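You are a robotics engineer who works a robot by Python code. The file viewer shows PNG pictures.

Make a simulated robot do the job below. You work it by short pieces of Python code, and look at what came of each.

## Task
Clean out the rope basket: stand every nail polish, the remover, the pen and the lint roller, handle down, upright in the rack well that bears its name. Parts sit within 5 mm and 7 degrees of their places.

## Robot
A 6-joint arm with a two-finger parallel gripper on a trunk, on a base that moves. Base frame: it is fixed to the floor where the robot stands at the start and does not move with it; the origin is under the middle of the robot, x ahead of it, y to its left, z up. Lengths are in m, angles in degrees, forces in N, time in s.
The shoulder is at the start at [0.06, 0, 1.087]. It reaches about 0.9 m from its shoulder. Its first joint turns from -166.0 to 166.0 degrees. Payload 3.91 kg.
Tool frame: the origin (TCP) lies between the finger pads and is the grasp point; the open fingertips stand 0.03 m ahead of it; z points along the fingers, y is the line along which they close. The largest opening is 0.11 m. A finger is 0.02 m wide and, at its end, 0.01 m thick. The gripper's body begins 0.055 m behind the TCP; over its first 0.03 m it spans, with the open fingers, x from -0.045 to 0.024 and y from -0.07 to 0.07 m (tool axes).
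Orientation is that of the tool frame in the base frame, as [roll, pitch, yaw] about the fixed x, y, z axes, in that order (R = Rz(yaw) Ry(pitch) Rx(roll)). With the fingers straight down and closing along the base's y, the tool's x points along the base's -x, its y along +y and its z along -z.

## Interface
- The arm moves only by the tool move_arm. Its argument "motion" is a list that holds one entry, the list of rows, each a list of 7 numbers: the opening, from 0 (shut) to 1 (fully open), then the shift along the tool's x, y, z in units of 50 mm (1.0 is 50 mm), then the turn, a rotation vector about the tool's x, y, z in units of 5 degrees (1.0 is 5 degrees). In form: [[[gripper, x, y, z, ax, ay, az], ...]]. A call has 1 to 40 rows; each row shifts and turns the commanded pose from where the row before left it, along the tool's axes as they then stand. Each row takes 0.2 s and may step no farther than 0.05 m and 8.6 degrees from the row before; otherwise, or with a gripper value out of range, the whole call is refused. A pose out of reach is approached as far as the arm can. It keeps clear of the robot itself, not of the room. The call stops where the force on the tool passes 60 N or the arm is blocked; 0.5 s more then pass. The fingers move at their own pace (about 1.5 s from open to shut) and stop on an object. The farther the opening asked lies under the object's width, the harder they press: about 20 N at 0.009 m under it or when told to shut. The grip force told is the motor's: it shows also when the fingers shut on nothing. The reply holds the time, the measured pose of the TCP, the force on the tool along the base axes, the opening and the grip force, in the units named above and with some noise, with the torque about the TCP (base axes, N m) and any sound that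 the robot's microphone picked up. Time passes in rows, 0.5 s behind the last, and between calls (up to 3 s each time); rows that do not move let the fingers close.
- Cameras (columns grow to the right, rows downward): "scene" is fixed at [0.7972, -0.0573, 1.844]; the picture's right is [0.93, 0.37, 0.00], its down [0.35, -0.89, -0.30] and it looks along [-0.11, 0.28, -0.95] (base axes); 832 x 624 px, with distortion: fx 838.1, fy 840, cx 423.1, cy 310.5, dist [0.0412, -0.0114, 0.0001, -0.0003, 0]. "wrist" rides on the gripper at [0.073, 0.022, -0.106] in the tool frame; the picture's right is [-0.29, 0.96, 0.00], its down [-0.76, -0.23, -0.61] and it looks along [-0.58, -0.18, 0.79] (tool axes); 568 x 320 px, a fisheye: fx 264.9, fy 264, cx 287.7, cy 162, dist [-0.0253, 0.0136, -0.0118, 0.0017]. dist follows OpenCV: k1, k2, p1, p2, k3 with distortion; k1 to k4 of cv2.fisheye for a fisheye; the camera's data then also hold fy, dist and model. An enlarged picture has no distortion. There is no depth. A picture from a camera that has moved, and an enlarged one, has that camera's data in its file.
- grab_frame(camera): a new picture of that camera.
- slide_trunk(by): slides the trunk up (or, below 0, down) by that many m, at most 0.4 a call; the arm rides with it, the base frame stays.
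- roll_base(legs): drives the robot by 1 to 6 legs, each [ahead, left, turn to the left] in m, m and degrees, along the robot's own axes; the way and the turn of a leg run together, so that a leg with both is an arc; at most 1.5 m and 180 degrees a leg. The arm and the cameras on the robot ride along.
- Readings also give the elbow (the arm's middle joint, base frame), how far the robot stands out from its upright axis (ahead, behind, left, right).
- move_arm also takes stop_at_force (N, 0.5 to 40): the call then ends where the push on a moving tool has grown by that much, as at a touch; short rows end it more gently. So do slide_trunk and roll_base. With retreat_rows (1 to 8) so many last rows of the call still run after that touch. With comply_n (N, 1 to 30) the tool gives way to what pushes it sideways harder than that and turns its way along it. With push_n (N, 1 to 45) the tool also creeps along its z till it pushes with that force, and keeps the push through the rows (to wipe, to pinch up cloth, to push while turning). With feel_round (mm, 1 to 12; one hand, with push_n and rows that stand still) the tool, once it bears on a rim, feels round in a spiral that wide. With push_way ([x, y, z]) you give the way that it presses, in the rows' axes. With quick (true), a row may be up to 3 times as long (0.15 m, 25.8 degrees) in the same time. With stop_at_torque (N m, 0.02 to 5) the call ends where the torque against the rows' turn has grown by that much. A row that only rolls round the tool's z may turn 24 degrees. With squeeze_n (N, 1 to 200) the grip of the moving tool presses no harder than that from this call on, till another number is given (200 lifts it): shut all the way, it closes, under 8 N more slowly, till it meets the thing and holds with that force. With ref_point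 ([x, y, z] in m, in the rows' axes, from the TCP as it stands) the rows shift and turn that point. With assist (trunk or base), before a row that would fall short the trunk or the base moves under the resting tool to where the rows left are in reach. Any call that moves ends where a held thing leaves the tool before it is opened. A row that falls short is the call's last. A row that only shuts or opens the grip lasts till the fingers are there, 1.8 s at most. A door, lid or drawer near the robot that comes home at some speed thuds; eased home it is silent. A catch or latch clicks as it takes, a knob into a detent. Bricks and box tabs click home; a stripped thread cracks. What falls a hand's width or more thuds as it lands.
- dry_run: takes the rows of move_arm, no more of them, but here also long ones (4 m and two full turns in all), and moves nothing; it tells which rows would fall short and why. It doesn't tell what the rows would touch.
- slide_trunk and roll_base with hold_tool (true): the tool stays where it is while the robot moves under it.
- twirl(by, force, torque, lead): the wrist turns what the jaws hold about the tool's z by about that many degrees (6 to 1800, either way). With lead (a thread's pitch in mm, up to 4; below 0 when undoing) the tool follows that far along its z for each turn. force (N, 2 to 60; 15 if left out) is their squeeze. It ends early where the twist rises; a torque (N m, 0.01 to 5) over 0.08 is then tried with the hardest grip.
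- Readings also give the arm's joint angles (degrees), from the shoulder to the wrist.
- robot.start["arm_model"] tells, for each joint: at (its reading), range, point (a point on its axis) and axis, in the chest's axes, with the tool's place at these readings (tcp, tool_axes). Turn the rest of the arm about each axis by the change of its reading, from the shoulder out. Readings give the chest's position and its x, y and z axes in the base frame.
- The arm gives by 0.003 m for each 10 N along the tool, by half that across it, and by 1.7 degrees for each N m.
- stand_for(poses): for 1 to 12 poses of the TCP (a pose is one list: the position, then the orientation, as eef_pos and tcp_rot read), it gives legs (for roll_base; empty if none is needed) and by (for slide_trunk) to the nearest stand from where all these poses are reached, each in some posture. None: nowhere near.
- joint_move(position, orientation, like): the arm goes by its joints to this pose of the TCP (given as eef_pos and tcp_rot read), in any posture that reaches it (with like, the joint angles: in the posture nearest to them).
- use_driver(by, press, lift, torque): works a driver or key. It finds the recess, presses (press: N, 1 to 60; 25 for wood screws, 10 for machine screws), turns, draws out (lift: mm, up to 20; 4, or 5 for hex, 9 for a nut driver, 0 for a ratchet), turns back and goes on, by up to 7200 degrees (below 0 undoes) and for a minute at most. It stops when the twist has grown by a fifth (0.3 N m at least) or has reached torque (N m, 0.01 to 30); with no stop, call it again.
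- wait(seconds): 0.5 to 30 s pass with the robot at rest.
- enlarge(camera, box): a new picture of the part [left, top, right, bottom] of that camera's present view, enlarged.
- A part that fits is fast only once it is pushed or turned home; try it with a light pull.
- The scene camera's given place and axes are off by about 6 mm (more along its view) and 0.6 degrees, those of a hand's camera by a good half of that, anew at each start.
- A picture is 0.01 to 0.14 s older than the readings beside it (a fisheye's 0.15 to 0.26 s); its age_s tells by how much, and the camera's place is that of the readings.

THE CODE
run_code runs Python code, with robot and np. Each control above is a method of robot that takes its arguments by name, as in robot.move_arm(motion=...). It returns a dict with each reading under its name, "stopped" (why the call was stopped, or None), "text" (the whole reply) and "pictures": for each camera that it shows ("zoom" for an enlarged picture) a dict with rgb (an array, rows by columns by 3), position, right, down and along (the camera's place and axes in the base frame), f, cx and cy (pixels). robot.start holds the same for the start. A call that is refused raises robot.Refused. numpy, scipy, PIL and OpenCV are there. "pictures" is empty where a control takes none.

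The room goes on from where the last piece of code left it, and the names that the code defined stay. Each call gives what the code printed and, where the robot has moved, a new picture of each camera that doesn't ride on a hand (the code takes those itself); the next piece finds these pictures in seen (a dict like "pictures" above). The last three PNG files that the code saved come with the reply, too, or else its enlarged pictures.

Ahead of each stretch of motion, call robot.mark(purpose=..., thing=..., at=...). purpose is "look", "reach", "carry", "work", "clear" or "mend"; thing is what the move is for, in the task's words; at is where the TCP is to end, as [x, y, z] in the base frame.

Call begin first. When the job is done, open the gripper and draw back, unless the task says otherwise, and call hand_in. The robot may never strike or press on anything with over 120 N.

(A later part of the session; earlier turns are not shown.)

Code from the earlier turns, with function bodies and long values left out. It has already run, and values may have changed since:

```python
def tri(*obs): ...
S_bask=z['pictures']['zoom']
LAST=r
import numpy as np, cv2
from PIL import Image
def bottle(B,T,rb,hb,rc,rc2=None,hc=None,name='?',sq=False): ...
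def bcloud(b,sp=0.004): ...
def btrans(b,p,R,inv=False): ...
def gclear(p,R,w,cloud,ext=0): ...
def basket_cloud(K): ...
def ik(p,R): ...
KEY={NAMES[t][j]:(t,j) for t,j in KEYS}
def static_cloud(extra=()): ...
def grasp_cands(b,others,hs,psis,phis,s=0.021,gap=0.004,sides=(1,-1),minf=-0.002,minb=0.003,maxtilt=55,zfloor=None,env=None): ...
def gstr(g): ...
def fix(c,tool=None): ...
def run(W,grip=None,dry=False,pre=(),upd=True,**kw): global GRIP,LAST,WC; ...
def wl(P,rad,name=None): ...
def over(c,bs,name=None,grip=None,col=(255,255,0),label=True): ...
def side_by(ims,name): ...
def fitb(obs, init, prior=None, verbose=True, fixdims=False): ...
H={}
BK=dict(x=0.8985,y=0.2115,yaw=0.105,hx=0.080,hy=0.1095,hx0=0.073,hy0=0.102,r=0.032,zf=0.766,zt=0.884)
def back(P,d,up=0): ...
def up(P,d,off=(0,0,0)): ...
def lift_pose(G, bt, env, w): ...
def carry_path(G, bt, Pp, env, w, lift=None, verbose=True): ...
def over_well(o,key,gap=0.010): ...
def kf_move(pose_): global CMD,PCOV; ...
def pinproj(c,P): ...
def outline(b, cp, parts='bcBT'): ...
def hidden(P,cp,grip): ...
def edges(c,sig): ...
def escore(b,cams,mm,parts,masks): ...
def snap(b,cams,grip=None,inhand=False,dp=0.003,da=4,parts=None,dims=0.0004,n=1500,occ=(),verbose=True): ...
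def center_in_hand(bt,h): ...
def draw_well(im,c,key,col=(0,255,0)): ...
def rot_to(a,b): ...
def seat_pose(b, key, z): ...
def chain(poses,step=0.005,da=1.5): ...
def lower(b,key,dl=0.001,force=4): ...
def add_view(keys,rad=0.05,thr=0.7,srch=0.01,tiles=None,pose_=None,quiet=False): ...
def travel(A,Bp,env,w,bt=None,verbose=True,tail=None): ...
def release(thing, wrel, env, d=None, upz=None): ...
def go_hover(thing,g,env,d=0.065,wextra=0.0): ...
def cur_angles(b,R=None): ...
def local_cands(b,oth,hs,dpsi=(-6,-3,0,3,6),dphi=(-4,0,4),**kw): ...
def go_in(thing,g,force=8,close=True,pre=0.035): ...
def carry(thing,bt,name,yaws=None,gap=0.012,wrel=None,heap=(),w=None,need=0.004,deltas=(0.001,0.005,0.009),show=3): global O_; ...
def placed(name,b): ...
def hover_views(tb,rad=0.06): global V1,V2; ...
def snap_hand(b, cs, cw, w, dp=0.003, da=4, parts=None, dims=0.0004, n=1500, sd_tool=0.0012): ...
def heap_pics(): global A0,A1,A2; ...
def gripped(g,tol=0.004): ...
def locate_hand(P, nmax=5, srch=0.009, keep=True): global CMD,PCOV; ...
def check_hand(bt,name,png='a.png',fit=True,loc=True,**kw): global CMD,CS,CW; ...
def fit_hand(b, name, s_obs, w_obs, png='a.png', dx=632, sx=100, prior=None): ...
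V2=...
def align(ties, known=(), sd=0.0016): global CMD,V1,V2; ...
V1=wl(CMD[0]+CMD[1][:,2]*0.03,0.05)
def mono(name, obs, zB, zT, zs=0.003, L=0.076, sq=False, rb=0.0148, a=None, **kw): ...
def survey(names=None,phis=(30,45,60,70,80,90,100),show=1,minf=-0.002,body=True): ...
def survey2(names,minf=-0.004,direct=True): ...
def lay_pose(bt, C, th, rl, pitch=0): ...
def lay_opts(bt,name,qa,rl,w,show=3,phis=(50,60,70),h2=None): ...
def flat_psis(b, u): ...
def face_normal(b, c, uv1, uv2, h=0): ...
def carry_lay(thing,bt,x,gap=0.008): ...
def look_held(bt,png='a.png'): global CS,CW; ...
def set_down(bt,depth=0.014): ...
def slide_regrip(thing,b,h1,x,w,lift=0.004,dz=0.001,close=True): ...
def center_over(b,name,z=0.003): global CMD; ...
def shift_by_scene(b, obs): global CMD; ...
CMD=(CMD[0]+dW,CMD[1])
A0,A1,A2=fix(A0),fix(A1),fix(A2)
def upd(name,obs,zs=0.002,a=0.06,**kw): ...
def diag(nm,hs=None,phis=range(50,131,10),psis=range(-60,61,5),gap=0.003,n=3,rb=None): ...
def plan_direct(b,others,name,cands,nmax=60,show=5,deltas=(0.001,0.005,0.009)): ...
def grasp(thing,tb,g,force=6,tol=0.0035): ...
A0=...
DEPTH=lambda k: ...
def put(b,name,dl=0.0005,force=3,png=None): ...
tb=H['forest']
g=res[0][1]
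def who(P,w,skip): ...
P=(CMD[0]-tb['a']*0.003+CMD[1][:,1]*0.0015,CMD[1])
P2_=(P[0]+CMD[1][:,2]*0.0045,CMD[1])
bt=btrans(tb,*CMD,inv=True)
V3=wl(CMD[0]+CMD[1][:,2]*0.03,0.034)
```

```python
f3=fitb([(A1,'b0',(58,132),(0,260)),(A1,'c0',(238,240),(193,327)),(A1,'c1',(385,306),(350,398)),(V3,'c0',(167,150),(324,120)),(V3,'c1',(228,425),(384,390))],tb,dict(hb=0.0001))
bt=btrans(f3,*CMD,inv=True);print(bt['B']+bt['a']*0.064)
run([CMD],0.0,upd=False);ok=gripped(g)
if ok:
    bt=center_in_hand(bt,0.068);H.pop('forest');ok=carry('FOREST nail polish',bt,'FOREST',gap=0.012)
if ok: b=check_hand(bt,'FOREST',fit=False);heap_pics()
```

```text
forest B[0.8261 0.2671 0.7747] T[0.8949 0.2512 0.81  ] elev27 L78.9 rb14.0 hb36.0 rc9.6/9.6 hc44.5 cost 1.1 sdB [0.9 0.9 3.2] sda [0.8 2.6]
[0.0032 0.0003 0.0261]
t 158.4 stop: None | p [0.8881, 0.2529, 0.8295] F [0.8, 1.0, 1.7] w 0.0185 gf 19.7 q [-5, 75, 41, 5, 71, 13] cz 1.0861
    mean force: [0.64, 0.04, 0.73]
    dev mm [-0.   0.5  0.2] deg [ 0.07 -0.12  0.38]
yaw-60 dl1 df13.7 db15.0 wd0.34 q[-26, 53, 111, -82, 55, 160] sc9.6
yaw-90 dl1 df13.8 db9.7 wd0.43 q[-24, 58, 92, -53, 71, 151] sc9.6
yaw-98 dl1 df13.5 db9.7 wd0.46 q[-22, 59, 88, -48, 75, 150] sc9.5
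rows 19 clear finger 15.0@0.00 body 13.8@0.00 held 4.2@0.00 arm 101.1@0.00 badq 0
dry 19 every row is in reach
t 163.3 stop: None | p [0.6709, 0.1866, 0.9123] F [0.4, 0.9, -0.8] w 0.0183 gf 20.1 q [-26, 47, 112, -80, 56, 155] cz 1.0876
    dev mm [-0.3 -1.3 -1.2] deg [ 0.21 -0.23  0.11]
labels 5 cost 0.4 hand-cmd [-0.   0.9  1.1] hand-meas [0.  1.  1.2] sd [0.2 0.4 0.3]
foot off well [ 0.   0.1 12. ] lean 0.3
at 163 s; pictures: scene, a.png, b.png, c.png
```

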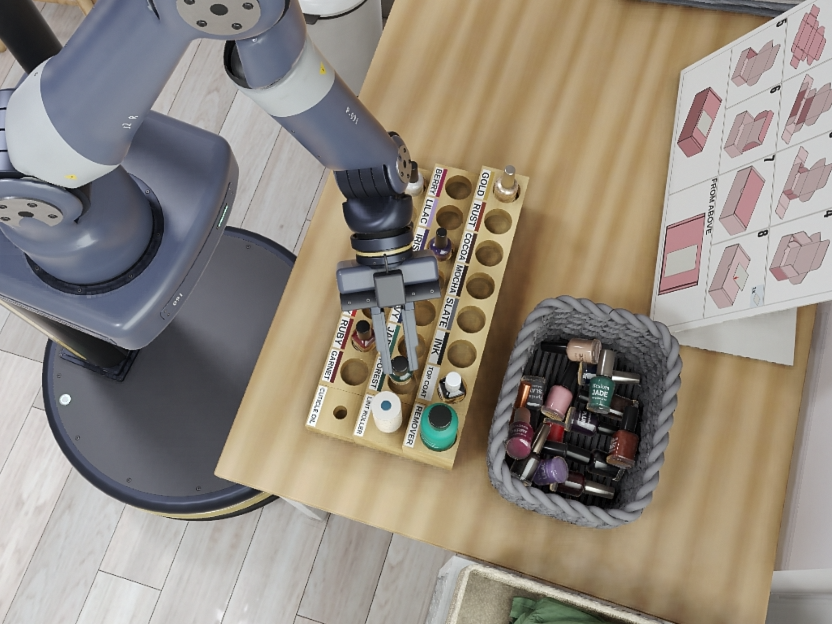

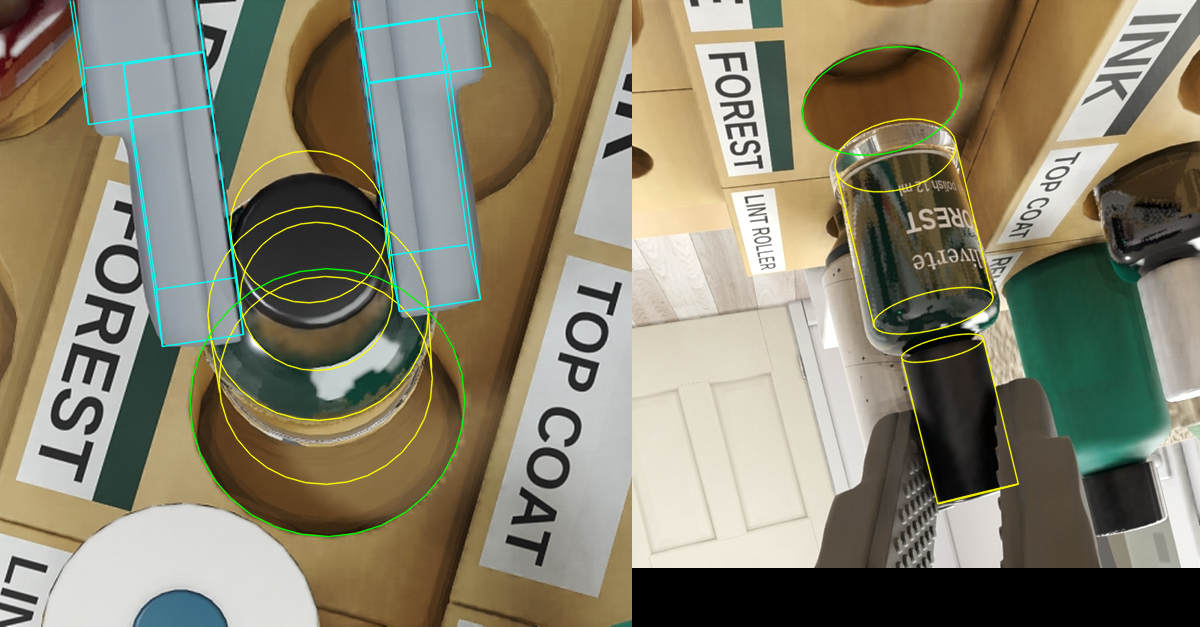

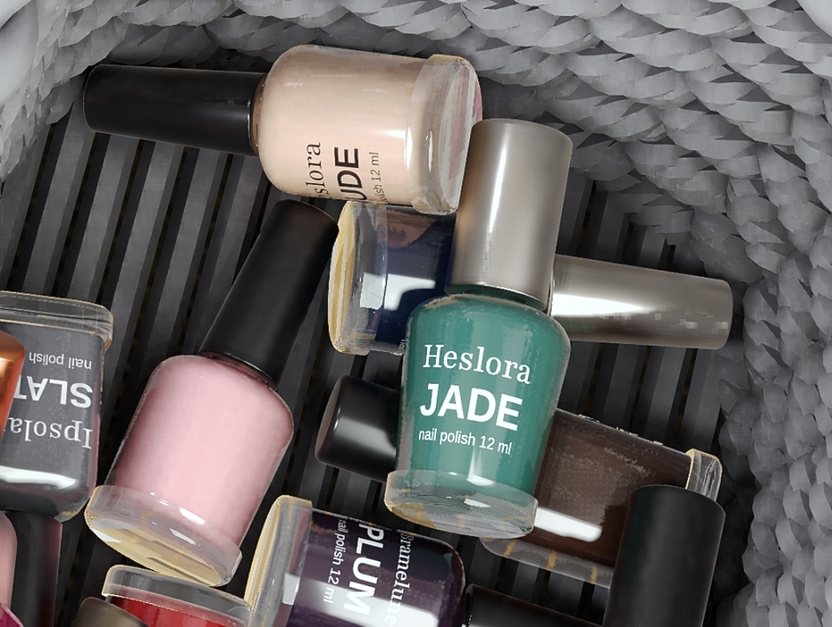

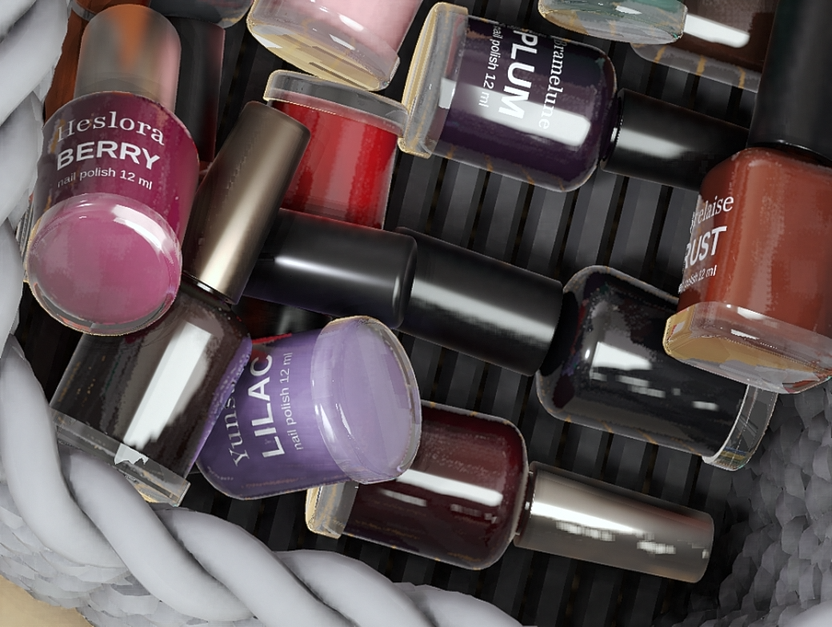

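```python
b=fit_hand(b,'FOREST',[('b0a',(207,352),(240,420),(315,446),(390,420),(434,322)),('c1a',(230,250),(305,173),(385,245),(310,328))],[('b0a',(833,170),(860,136),(905,119),(945,126),(956,145)),('c0',(905,358),(985,337)),('cs',(925,440))],png='a.png')
print(gclear(*seat_pose(b,KEY['FOREST'],-0.018),0.026,static_cloud()))
```

```text
forest B[0.6794 0.1757 0.8335] T[0.6831 0.1675 0.9124] elev83 L79.4 rb14.7 hb36.0 rc9.4/9.5 hc42.6 cost 7.6 sdB [0.5 0.4 0.4] sda [0.5 0.4]
foot off well [-2.4  4.7 14.4] lean 6.6
(0.010720291174948215, 0.012428047135472298)
at 163 s; pictures: a.png
```

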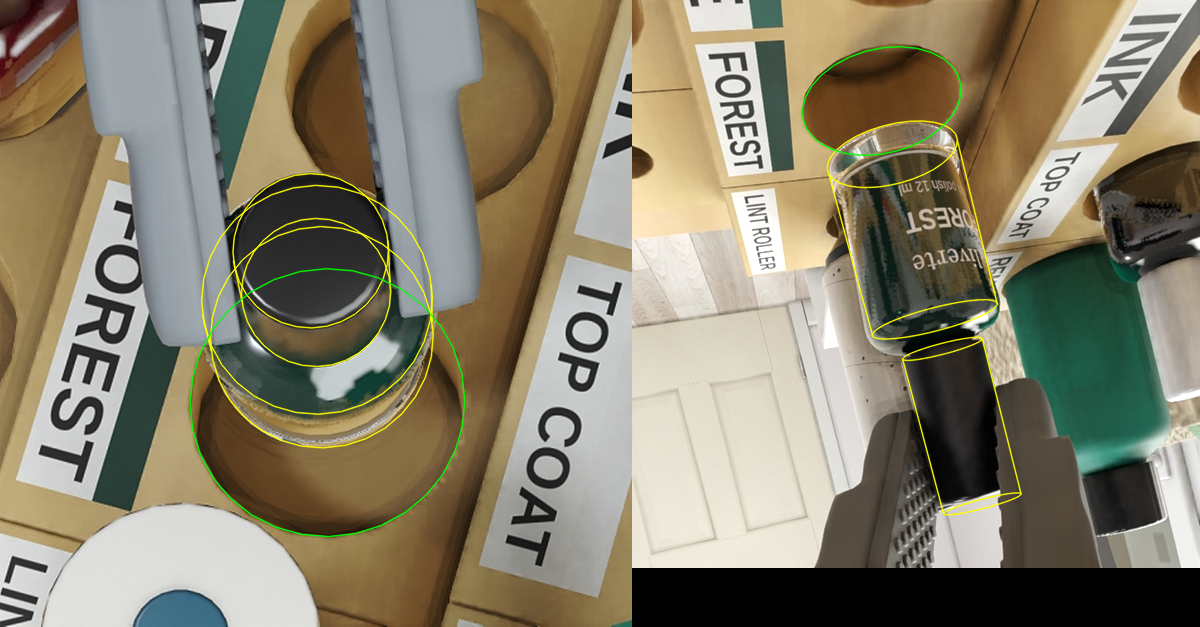

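```python
ok,bt=put(b,'FOREST',png='b.png')
BK['zf']=0.765;ZL=0.780
for k in('plum','navy','cocoa','slate','ink','garnet','cherry'): H[k]['B']=H[k]['B']+np.array([-0.0001,-0.0004,0.0015])
H['blush']=mono('blush',[(A1,'b0',(87,510),(238,570)),(A1,'c0',(200,350),(280,385)),(A1,'c1',(278,205),(338,228))],ZL,ZL,zs=0.001,a=0.04)
H['slate']=mono('slate',[(A1,'b0',(48,308)),(A1,'bs',(102,400),(92,480)),(A1,'cs',(60,530),(52,610)),(A2,'c1',(158,205))],ZL,ZL,zs=0.001,a=0.02)
upd('jade',[(A1,'c1',(474,131),(571,141)),(A1,'c0',(449,285),(550,298)),(A1,'b0',(387,487),(536,517))],0.001,0.03)
H['pen']['B']=H['pen']['B']-H['pen']['a']*0.017;H['pen']['B'][2]-=0.004
over(A0,list(H.values()),'a.png')
SV=survey2(['jade','blush','nude','slate','navy'])
```

```text
t 165.8 stop: None | p [0.6689, 0.19, 0.8794] F [0.1, 0.0, -0.5] w 0.0183 gf 20.2 q [-29, 57, 110, -84, 62, 164] cz 1.0876
    dev mm [-0.8 -2.   0.7] deg [-0.17  0.09 -0.01]
foot [  0.    0.  -17.5]
blush B[0.8728 0.2092 0.7803] T[0.8789 0.2827 0.779 ] elev-1 L73.8 rb15.5 hb38.0 rc8.4/6.3 hc39.1 cost 1.5 sdB [0.5 1.1 1.3] sda [0.6 2.5]
slate B[0.8369 0.2449 0.7801] T[0.8528 0.1678 0.7799] elev-0 L78.8 rb13.0 hb38.0 rc8.2/8.9 hc41.0 cost 1.8 sdB [0.5 1.  1.1] sda [0.5 1.2]
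jade B[0.9214 0.2303 0.8082] T[0.9101 0.3036 0.8101] elev1 L74.1 rb14.1 hb36.0 rc9.5/9.2 hc42.3 cost 0.8 sdB [0.5 0.9 1.1] sda [0.6 1.7]
== jade elev 1
   cap 26 h53 psi10 phi110 side1 tilt24 w25 fs15.0 fo-0.3 db12.5 q[-1, 73, 50, 28, 54, -116] sc8.2 | minphi h53 psi10 phi80 side-1 tilt13 w25 fs15.0 fo-0.9 db4.3 q[-12, 70, 52, -12, 48, 102] sc4.6
   body 100 h30 psi10 phi90 side1 tilt10 w34 fs15.0 fo4.3 db15.0 q[-6, 70, 53, 3, 47, -94] sc13.8 | minphi h14 psi10 phi60 side-1 tilt30 w34 fs15.0 fo4.4 db4.6 q[-16, 74, 49, -36, 56, 120] sc10.1
   direct 15.2 h53 psi10 phi90 side-1 tilt10 w25 fs15.0 fo-1.0 db15.0 q[-9, 70, 53, 2, 47, 88] sc7.8 || yaw-40 dl1 df4.0 db11.1 wd0.28 q[-39, 79, 108, -101, 91, 7] sc10.5
== blush elev -1
== nude elev -24
== slate elev -0
== navy elev -0
at 166 s; pictures: scene, b.png, a.png
```

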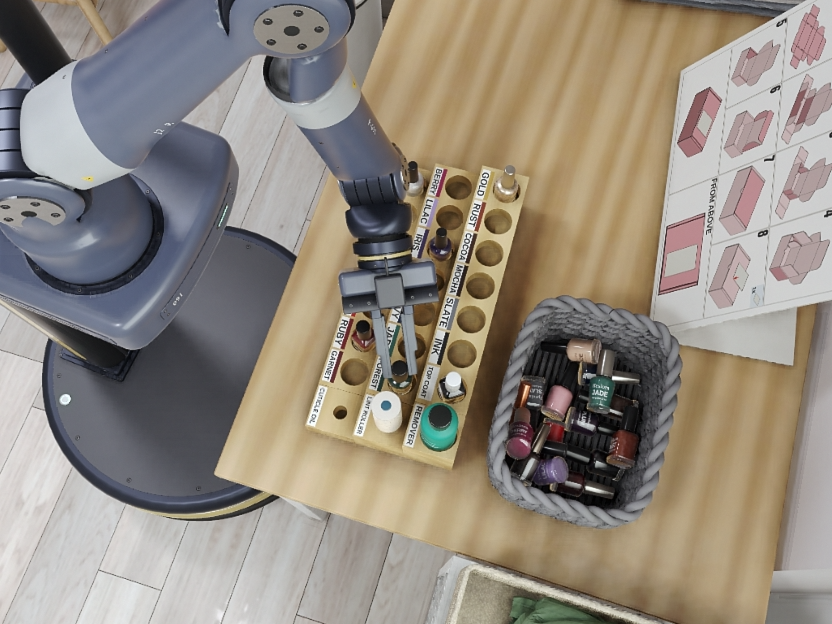

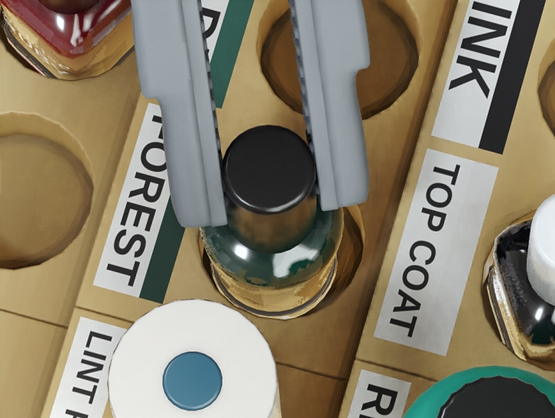

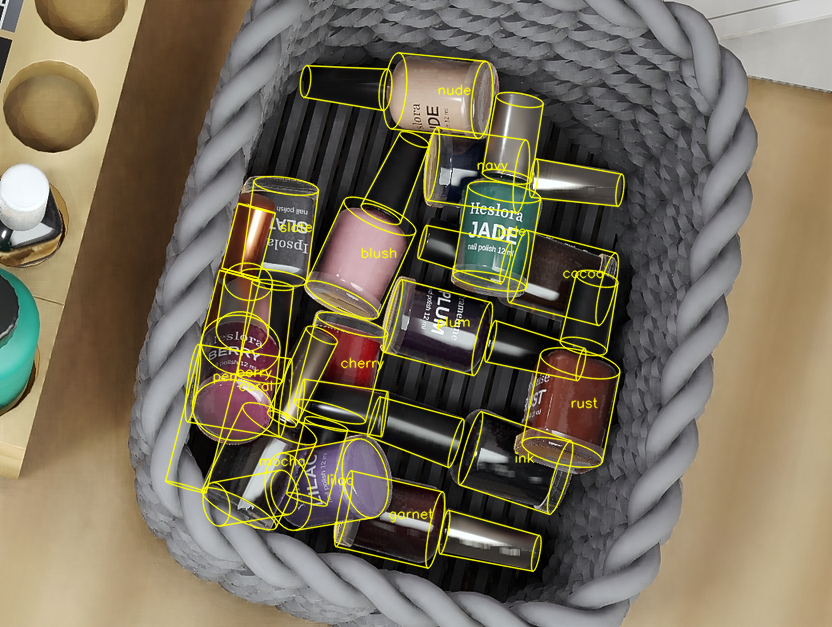

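```python
tb=H['jade'];oth=[v for k,v in H.items() if k!='jade']
cs=grasp_cands(tb,oth,[0.051,0.053,0.055],range(0,31,5),range(75,101,5),s=0.0235,gap=0.003,minf=-0.002);res=plan_direct(tb,oth,'JADE',cs,show=4)
cs=grasp_cands(tb,oth,[0.026,0.03,0.033],range(0,21,5),range(55,81,5),s=0.0225,gap=0.004,minf=-0.002);res2=plan_direct(tb,oth,'JADE',cs,show=4,deltas=(0.001,0.004,0.007))
```

```text
18.6 h51 psi10 phi85 side-1 tilt11 w25 fs15.0 fo1.2 db13.1 q[-10, 70, 53, -5, 47, 95] sc10.4 || yaw-40 dl1 df4.6 db15.0 wd0.28 q[-39, 76, 110, -101, 86, 6] sc11.1
17.9 h51 psi5 phi85 side-1 tilt6 w25 fs15.0 fo1.7 db7.0 q[-10, 72, 47, -4, 56, 94] sc9.7 || yaw-40 dl1 df4.6 db15.0 wd0.28 q[-39, 76, 110, -101, 86, 6] sc11.1
17.5 h51 psi5 phi90 side-1 tilt5 w25 fs15.0 fo1.1 db11.7 q[-8, 72, 47, 2, 56, 88] sc10.5 || yaw-40 dl1 df4.3 db9.0 wd0.28 q[-40, 80, 108, -101, 91, 7] sc10.1
17.4 h51 psi10 phi90 side-1 tilt10 w25 fs15.0 fo1.1 db15.0 q[-8, 70, 53, 2, 47, 88] sc10.4 || yaw-40 dl1 df4.3 db9.0 wd0.28 q[-40, 80, 108, -101, 91, 7] sc10.1
no direct plan of 49
at 166 s; pictures: none, as the robot has not moved
```

```python
g=res[0][1]
ok=release('FOREST nail polish',0.027,static_cloud())
if ok: ok=go_hover('JADE nail polish',g,static_cloud(list(H.values())),d=0.065)
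if ok: hover_views(tb,0.05)
```

```text
draw back (0.0, 0.045) [ 4.   4.   4.6 11.7 15. ]
t 167.5 stop: None | p [0.6695, 0.1908, 0.9222] F [-0.4, -1.2, 0.2] w 0.0273 gf 0.0 q [-29, 49, 112, -81, 63, 158] cz 1.0876
    dev mm [-0.7 -1.  -1.7] deg [-0.18  0.19 -0.07]
rows 11 clear finger 12.8@0.70 body 15.0@0.00 held 15.0@0.00 arm 104.0@0.04 badq 0
dry 11 every row is in reach
t 170.1 stop: None | p [0.8973, 0.2848, 0.8961] F [0.2, 0.6, 0.1] w 0.0256 gf 0.0 q [-11, 62, 57, -5, 51, 95] cz 1.0864
    dev mm [ 0.2  0.5 -0.9] deg [-0.07 -0.12  0.2 ]
at 170 s; pictures: scene, a.png
```

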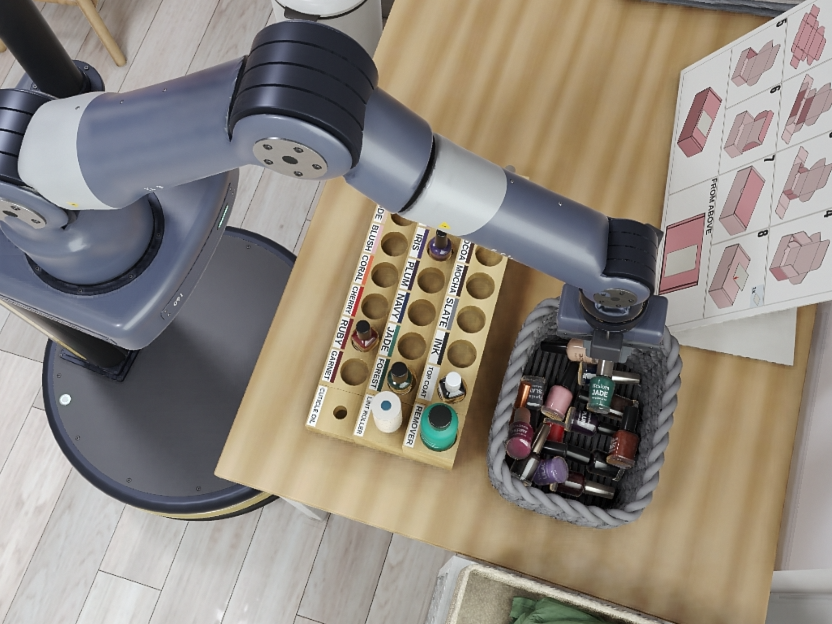

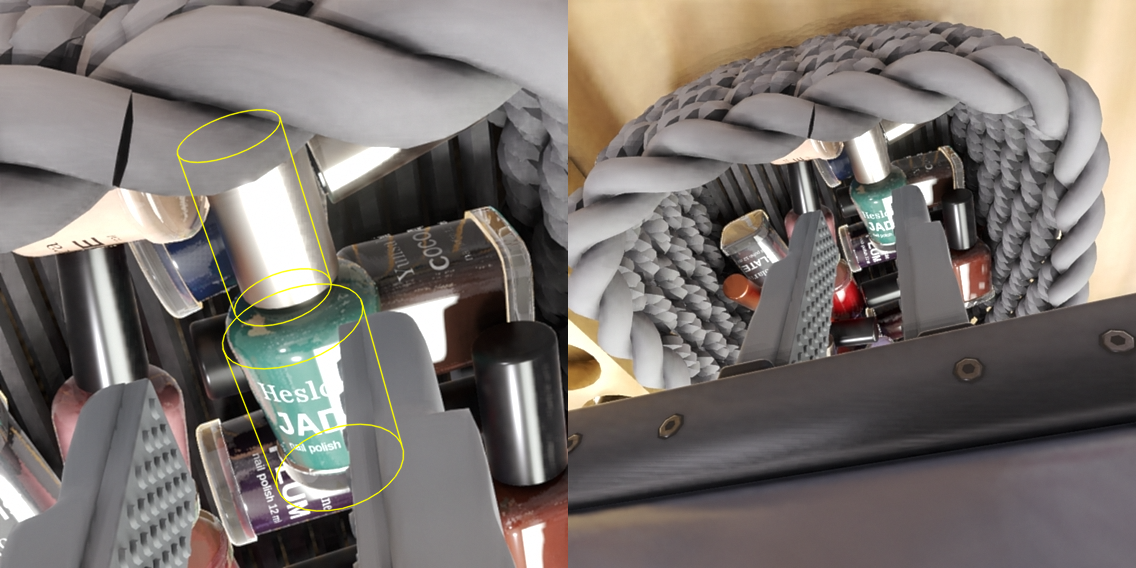

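```python
align([(A1,(430,402),V1,(288,427)),(A1,(434,357),V1,(268,393)),(fix(S_bask),(484,53),V1,(126,140)),(A2,(512,100),V1,(300,507))])
print('J',tri((A1,(430,402)),(V1,(288,427)))[0],'plum M',tri((A2,(512,100)),(V1,(300,507)))[0],'rim',tri((fix(S_bask),(484,53)),(V1,(126,140)))[0])
H['jade']=fitb([(A1,'c1',(474,131),(571,141)),(A1,'c0',(449,285),(550,298)),(A1,'b0',(387,487),(536,517)),(V1,'c0',(240,292),(338,268)),(V1,'cs',(215,205),(315,180)),(V1,'b0a',(287,470),(310,487),(345,488))],H['jade'],dict(hb=0.0001))
H['rust']=fitb([(A0,'b0',(557,452)),(A1,'c0',(610,622),(715,630)),(A1,'c1',(633,495),(725,508)),(V1,'c1',(473,348),(558,338)),(V1,'c0',(482,465),(568,455)),(V2,'b0',(413,290))],H['rust'],dict(hb=0.0001))
tb=H['jade'];oth=[v for k,v in H.items() if k!='jade']
over(V1,[H[k] for k in('jade','rust','navy','nude','plum','cocoa','blush')],'b.png',label=False)
cs=local_cands(tb,oth,[0.051,0.052],s=0.0235,gap=0.003,minf=-0.004);res=plan_direct(tb,oth,'JADE',cs,show=3)
if res: g=res[0][1];print(who((g['p'],g['R']),g['w'],'jade'))
```

```text
hand shift [-2.2 -0.1 -0.2] res [-0.2  0.6  0.1 -0.9] before [-2.4 -1.6 -2.1 -3. ]
J [0.9093 0.2456 0.8127] plum M [0.9107 0.2101 0.7926] rim [0.8911 0.3284 0.8823]
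jade B[0.9221 0.2319 0.8034] T[0.9107 0.3045 0.8066] elev2 L73.5 rb14.1 hb36.0 rc9.6/9.2 hc42.0 cost 1.5 sdB [0.4 0.6 1.4] sda [0.5 3.2]
rust B[0.9678 0.1773 0.8097] T[0.9602 0.2475 0.8045] elev-4 L70.8 rb15.0 hb36.0 rc9.5/8.6 hc44.0 cost 21.9 sdB [3.2 1.  2. ] sda [2.6 2.2]
16.3 h51 psi10 phi84 side-1 tilt11 w25 fs15.0 fo-1.5 db9.5 q[-10, 70, 53, -5, 47, 95] sc7.2 || yaw-40 dl1 df4.7 db15.0 wd0.28 q[-39, 75, 110, -102, 85, 5] sc11.2
15.8 h51 psi13 phi84 side-1 tilt14 w25 fs15.0 fo-1.6 db11.4 q[-10, 69, 56, -6, 42, 96] sc6.7 || yaw-40 dl1 df4.7 db15.0 wd0.28 q[-39, 75, 110, -102, 85, 5] sc11.2
15.8 h52 psi7 phi88 side-1 tilt7 w25 fs15.0 fo-1.3 db9.9 q[-9, 72, 49, 1, 52, 90] sc7.0 || yaw-40 dl1 df4.4 db12.9 wd0.28 q[-39, 78, 109, -101, 89, 6] sc10.9
({'nude': -1.5, 'navy': 0.9}, array([15. ,  9.5]))
at 170 s; pictures: b.png
```

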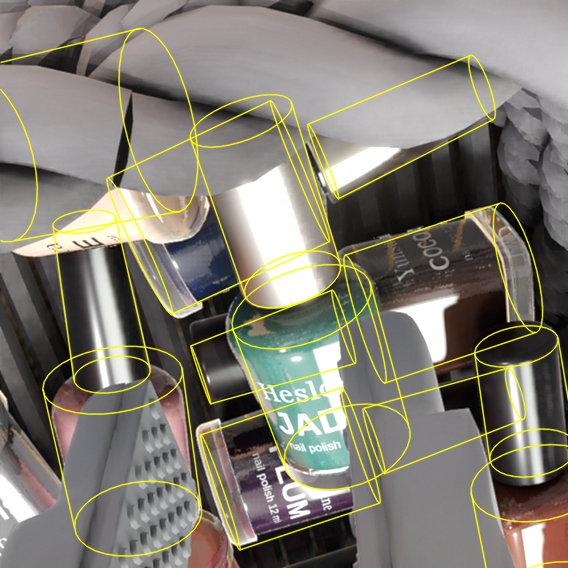

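```python
print(tri((A1,(345,157)),(V1,(88,244))))
H['nude']=fitb([(A1,'b0',(452,55),(437,214)),(A1,'c0',(253,73),(248,155)),(A1,'c1',(92,65),(88,131)),(V1,'b0a',(168,243),(200,228),(207,205)),(V1,'bs',(60,253),(120,246))],H['nude'],dict(hb=0.0001,L=0.001))
oth=[v for k,v in H.items() if k!='jade']
cs=grasp_cands(tb,oth,[0.050,0.051,0.052],range(-10,26,5),range(80,101,5),s=0.024,gap=0.003,minf=-0.005,sides=(-1,))
for c in sorted(cs,key=lambda c:-c['fo'])[:4]: print(gstr(c),who((c['p'],c['R']),c['w'],'jade'))
g=res[0][1];print(who((g['p'],g['R']),g['w'],'jade'))
Image.fromarray(over(A1,[H['nude'],tb],grip=(g['p'],g['R'],g['w']),label=False)[0:400,250:750]).resize((750,600)).save('a.png')
```

```text
(array([0.8799, 0.2881, 0.805 ]), [0.1, 0.1])
nude B[0.8977 0.3005 0.803 ] T[0.8321 0.2941 0.7657] elev-29 L75.7 rb15.6 hb36.0 rc8.2/6.7 hc41.9 cost 3.1 sdB [0.4 0.4 0.9] sda [0.6 1.4]
h50 psi5 phi100 side-1 tilt13 w25 fs15.0 fo-3.1 db6.7 q[-4, 74, 45, 15, 58, 77] sc3.6 ({'nude': -3.1, 'navy': 2.0}, array([15. ,  6.7]))
h50 psi5 phi95 side-1 tilt9 w25 fs15.0 fo-3.1 db8.5 q[-6, 73, 46, 9, 57, 82] sc5.0 ({'nude': -3.1, 'navy': 2.5}, array([15. ,  8.5]))
h50 psi5 phi90 side-1 tilt6 w25 fs15.0 fo-3.2 db9.9 q[-8, 73, 46, 3, 56, 87] sc5.2 ({'nude': -3.2, 'navy': 2.9}, array([15. ,  9.9]))
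h50 psi10 phi100 side-1 tilt16 w25 fs15.0 fo-3.5 db14.4 q[-4, 71, 52, 18, 50, 74] sc4.6 ({'nude': -3.5, 'navy': 0.5}, array([15. , 14.4]))
({'nude': -4.5, 'navy': 0.9}, array([15. ,  9.5]))
at 170 s; pictures: a.png
```

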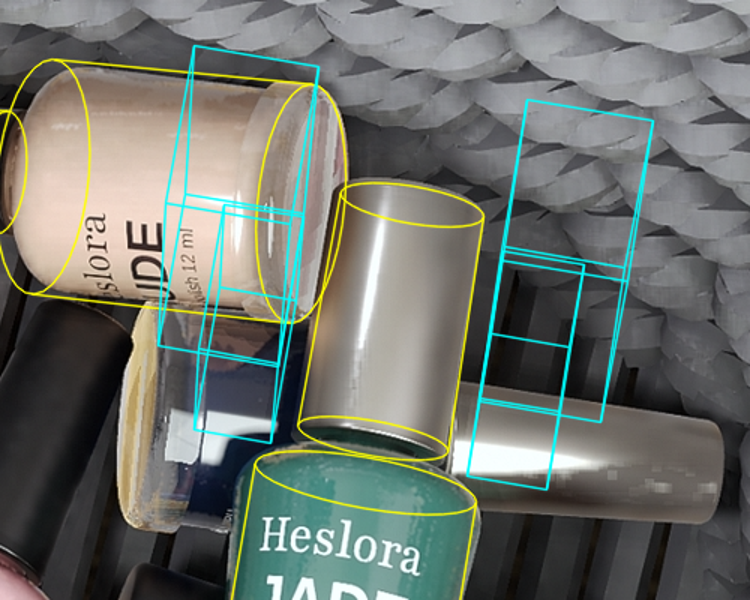

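```python
tb['rb']=0.016
cs=local_cands(tb,oth,[0.024,0.027],dpsi=(-6,-3,0),dphi=(0,4),s=0.021,gap=0.004)
for c in cs[:3]: print(gstr(c),who((c['p'],c['R']),c['w'],'jade'))
g=cs[0];bt0=btrans(tb,g['p'],g['R'],True);LO=lay_opts(bt0,'JADE',g['q'],0.0155,0.04,show=3,phis=(45,55,65))
ok=bool(LO)
if ok: bt=grasp('JADE nail polish',tb,g);ok=bt is not None
if ok:
    H.pop('jade');LO=lay_opts(bt,'JADE',ik(*CMD),0.0155,0.04,show=1,phis=(45,55,65));X=LO[0]
    ok=carry_lay('JADE nail polish',bt,X)
if ok: b=look_held(bt)
else: V=wl(CMD[0]+CMD[1][:,2]*0.03,0.05);over(V,[tb],'a.png',label=False)
```

```text
h24 psi7 phi84 side-1 tilt8 w40 fs15.0 fo3.8 db12.1 q[-8, 72, 49, -4, 52, 92] sc13.4 ({'rust': 3.8, 'navy': 4.3, 'cocoa': 3.9, 'blush': 4.2}, array([15. , 12.1]))
h24 psi10 phi84 side-1 tilt11 w40 fs15.0 fo3.1 db15.0 q[-8, 71, 52, -5, 47, 92] sc12.7 ({'rust': 3.6, 'navy': 3.1, 'cocoa': 4.7, 'blush': 3.9}, array([15., 15.]))
h24 psi7 phi88 side-1 tilt7 w40 fs15.0 fo3.4 db10.9 q[-6, 72, 49, 1, 52, 87] sc12.6 ({'rust': 4.1, 'navy': 4.1, 'cocoa': 3.4, 'blush': 4.1}, array([15. , 10.9]))
lay 12.5 (0.85, 0.4) 105 [-24.  75.  48.  -7.  58. 102.] phi2 65 [-33.  81.  38. -25.  71. 119.] yaw-30 dl1 df10.7 db15.0 wd0.25 q[-32, 61, 123, -119, 67, 3] sc12.5
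lay 12.1 (0.86, 0.45) 120 [-27.  79.  40.  -7.  61.  90.] phi2 65 [-37.  82.  37. -27.  67. 109.] yaw-30 dl1 df10.7 db15.0 wd0.25 q[-32, 61, 123, -119, 67, 3] sc12.5
lay 12.0 (0.85, 0.4) 105 [-24.  75.  48.  -7.  58. 102.] phi2 55 [-36.  86.  32. -33.  79. 122.] yaw-30 dl1 df11.8 db15.0 wd0.26 q[-28, 53, 123, -120, 53, -4] sc12.5
t 174.1 stop: None | p [0.9171, 0.2557, 0.8254] F [0.8, 0.5, 0.6] w 0.0402 gf 0.1 q [-8, 72, 48, -4, 52, 91] cz 1.0864
    dev mm [ 1.6 -1.8 -0.1] deg [0.26 0.04 0.16]
t 174.9 stop: None | p [0.9171, 0.2558, 0.8256] F [0.3, 0.3, 0.3] w 0.031 gf 20.3 q [-8, 72, 48, -4, 52, 91] cz 1.0864
    mean force: [-0.26, -0.2, 0.08]
    dev mm [ 0.7 -0.8  0.2] deg [0.1  0.09 0.08]
lay 12.5 (0.85, 0.4) 105 [-24.  75.  48.  -7.  58. 102.] phi2 65 [-33.  81.  38. -25.  71. 119.] yaw-30 dl1 df10.7 db15.0 wd0.25 q[-32, 61, 123, -119, 67, 3] sc12.5
rows 11 clear finger 15.0@0.00 body 11.4@0.00 held 12.6@0.19 arm 96.1@0.00 badq 0
dry 11 every row is in reach
t 178.1 stop: None | p [0.8491, 0.4067, 0.8035] F [-0.4, -0.1, -0.8] w 0.031 gf 19.7 q [-24, 74, 48, -7, 59, 102] cz 1.0864
    dev mm [ 0.8  0.8 -0.3] deg [0.05 0.12 0.15]
at 178 s; pictures: scene, a.png
```

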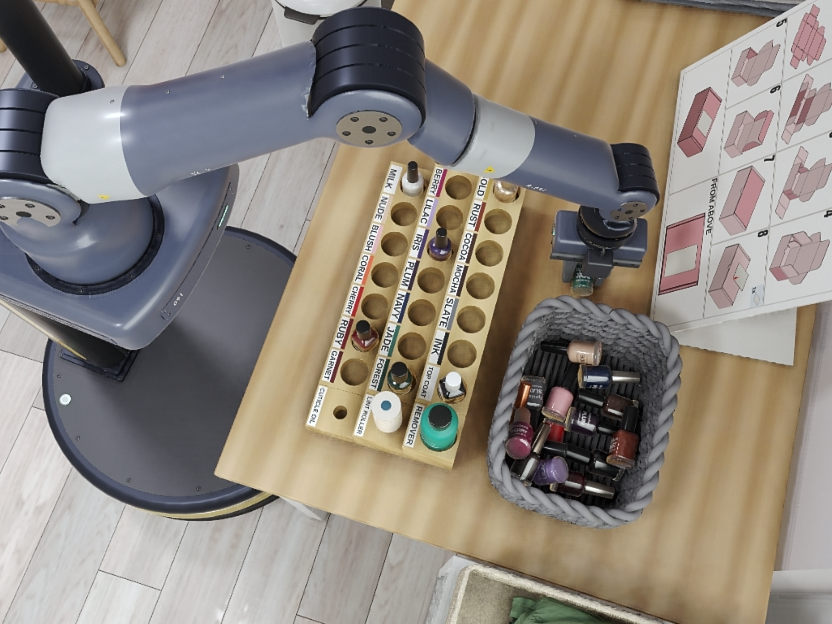

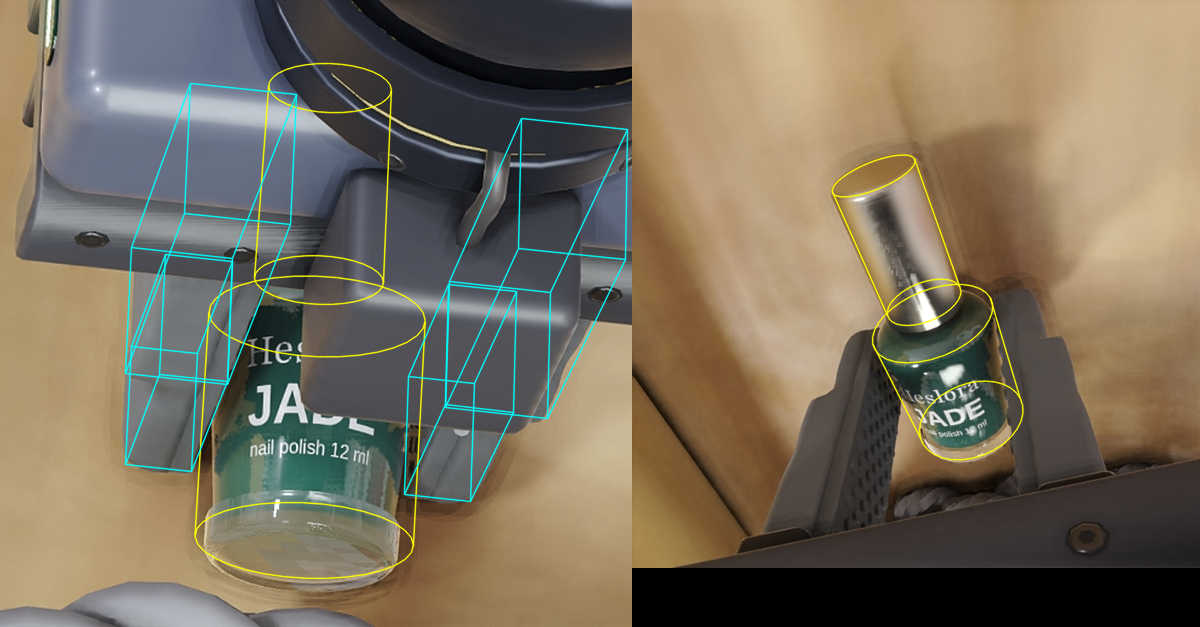

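```python
b=set_down(bt)
ok,b=slide_regrip('JADE nail polish',b,g['h'],X,0.041)
bt=btrans(b,*CMD,inv=True);b=look_held(bt)
```

```text
t 179.6 stop: stopped in row 5: the force on the tool changed by as much as was asked; the commanded pose now lies on the row's line, as far along as the tool got | p [0.8498, 0.406, 0.7949] F [-0.5, -0.9, 2.0] w 0.031 gf 19.9 q [-24, 75, 48, -7, 58, 102] cz 1.0864
    stopped in row 5: the force on the tool changed by as much as was asked; the commanded pose now lies on the row's line, as far along as the tool got
   !! dev mm [ 0.5 -0.1  5.8] deg [-0.01 -0.01  0.05]
axis over table 15.094792320113793 15.131460247420181 tips 4.973678322827468
clear finger 15.0@0.00 body 15.0@0.00 held 15.0@0.00 arm 75.5@0.98 badq 0
lowest tip 5.083270764957774 start 4.969122634076143
dry 5 every row is in reach
t 181.6 stop: None | p [0.8382, 0.4486, 0.7965] F [0.5, -1.1, 0.1] w 0.0414 gf 0.1 q [-33, 81, 38, -25, 71, 118] cz 1.0854
    dev mm [0.6 0.1 0.5] deg [ 0.08  0.02 -0.06]
at 182 s; pictures: scene, a.png
```

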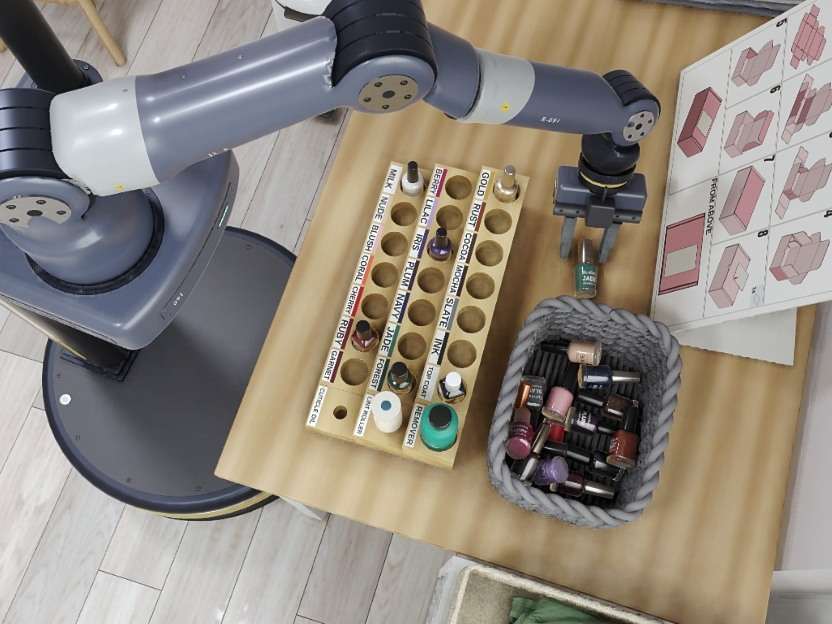

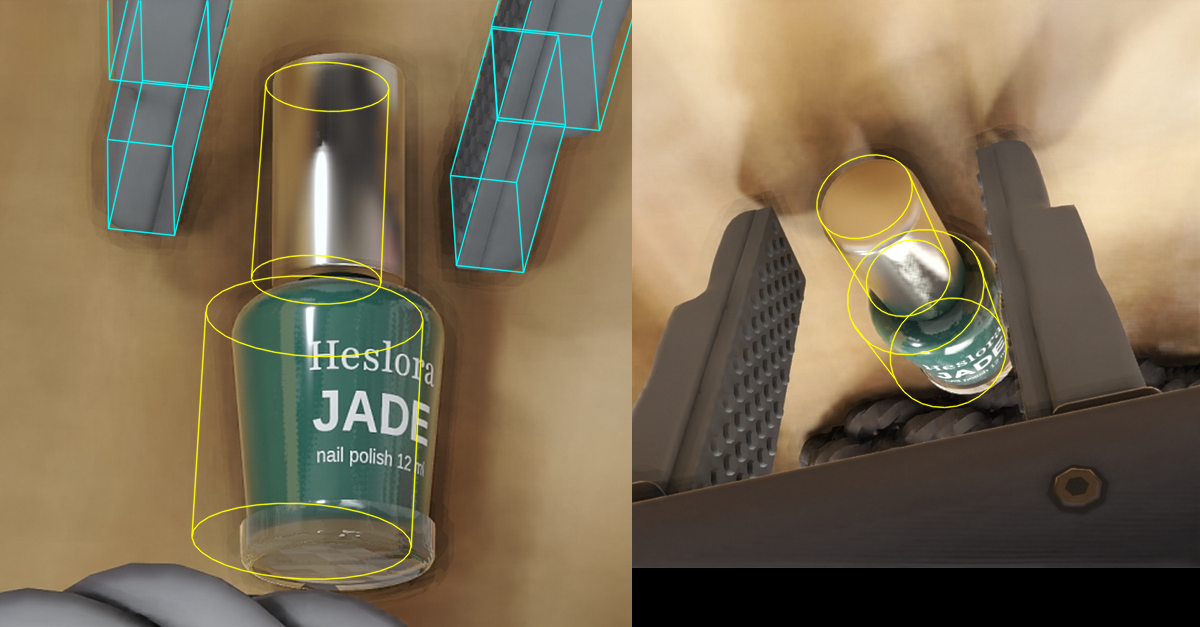

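```python
run([CMD],0.0,upd=False);ok=abs(LAST['width']-0.019)<0.004
if ok:
    bt=center_in_hand(btrans(b,*CMD,inv=True),0.06);bt['rb']=0.0148
    ok=carry('JADE nail polish',bt,'JADE',gap=0.010,lift=up(CMD,0.07))
if ok: b=check_hand(bt,'JADE',fit=False);heap_pics()
```

```text
t 182.3 stop: None | p [0.8381, 0.4491, 0.7966] F [-0.8, -0.2, 0.5] w 0.0186 gf 20.4 q [-34, 81, 38, -25, 71, 118] cz 1.0854
    mean force: [0.46, 0.09, 0.26]
    dev mm [0.  0.4 0.5] deg [-0.    0.1  -0.11]
yaw-30 dl1 df10.6 db15.0 wd0.25 q[-33, 61, 123, -119, 67, 3] sc10.2
yaw-38 dl1 df9.2 db15.0 wd0.28 q[-35, 60, 119, -108, 65, -1] sc10.1
yaw-45 dl1 df7.0 db15.0 wd0.30 q[-36, 60, 114, -97, 64, -6] sc10.0
rows 31 clear finger 15.0@0.00 body 15.0@0.00 held 9.6@0.99 arm 75.5@0.00 badq 0
dry 31 every row is in reach
t 190.1 stop: None | p [0.656, 0.2284, 0.9003] F [-0.2, -0.1, -0.5] w 0.0183 gf 19.7 q [-33, 54, 125, -117, 65, -1] cz 1.0875
    dev mm [-2.5 -0.   1.9] deg [-0.03  0.12 -0.07]
labels 2 cost 0.1 hand-cmd [-0.2  0.3 -0.5] hand-meas [-0.1  0.3 -0.6] sd [0.5 0.6 1.2]
foot off well [-2.7  0.2 11.4] lean 0.1
at 190 s; pictures: scene, a.png, b.png, c.png
```

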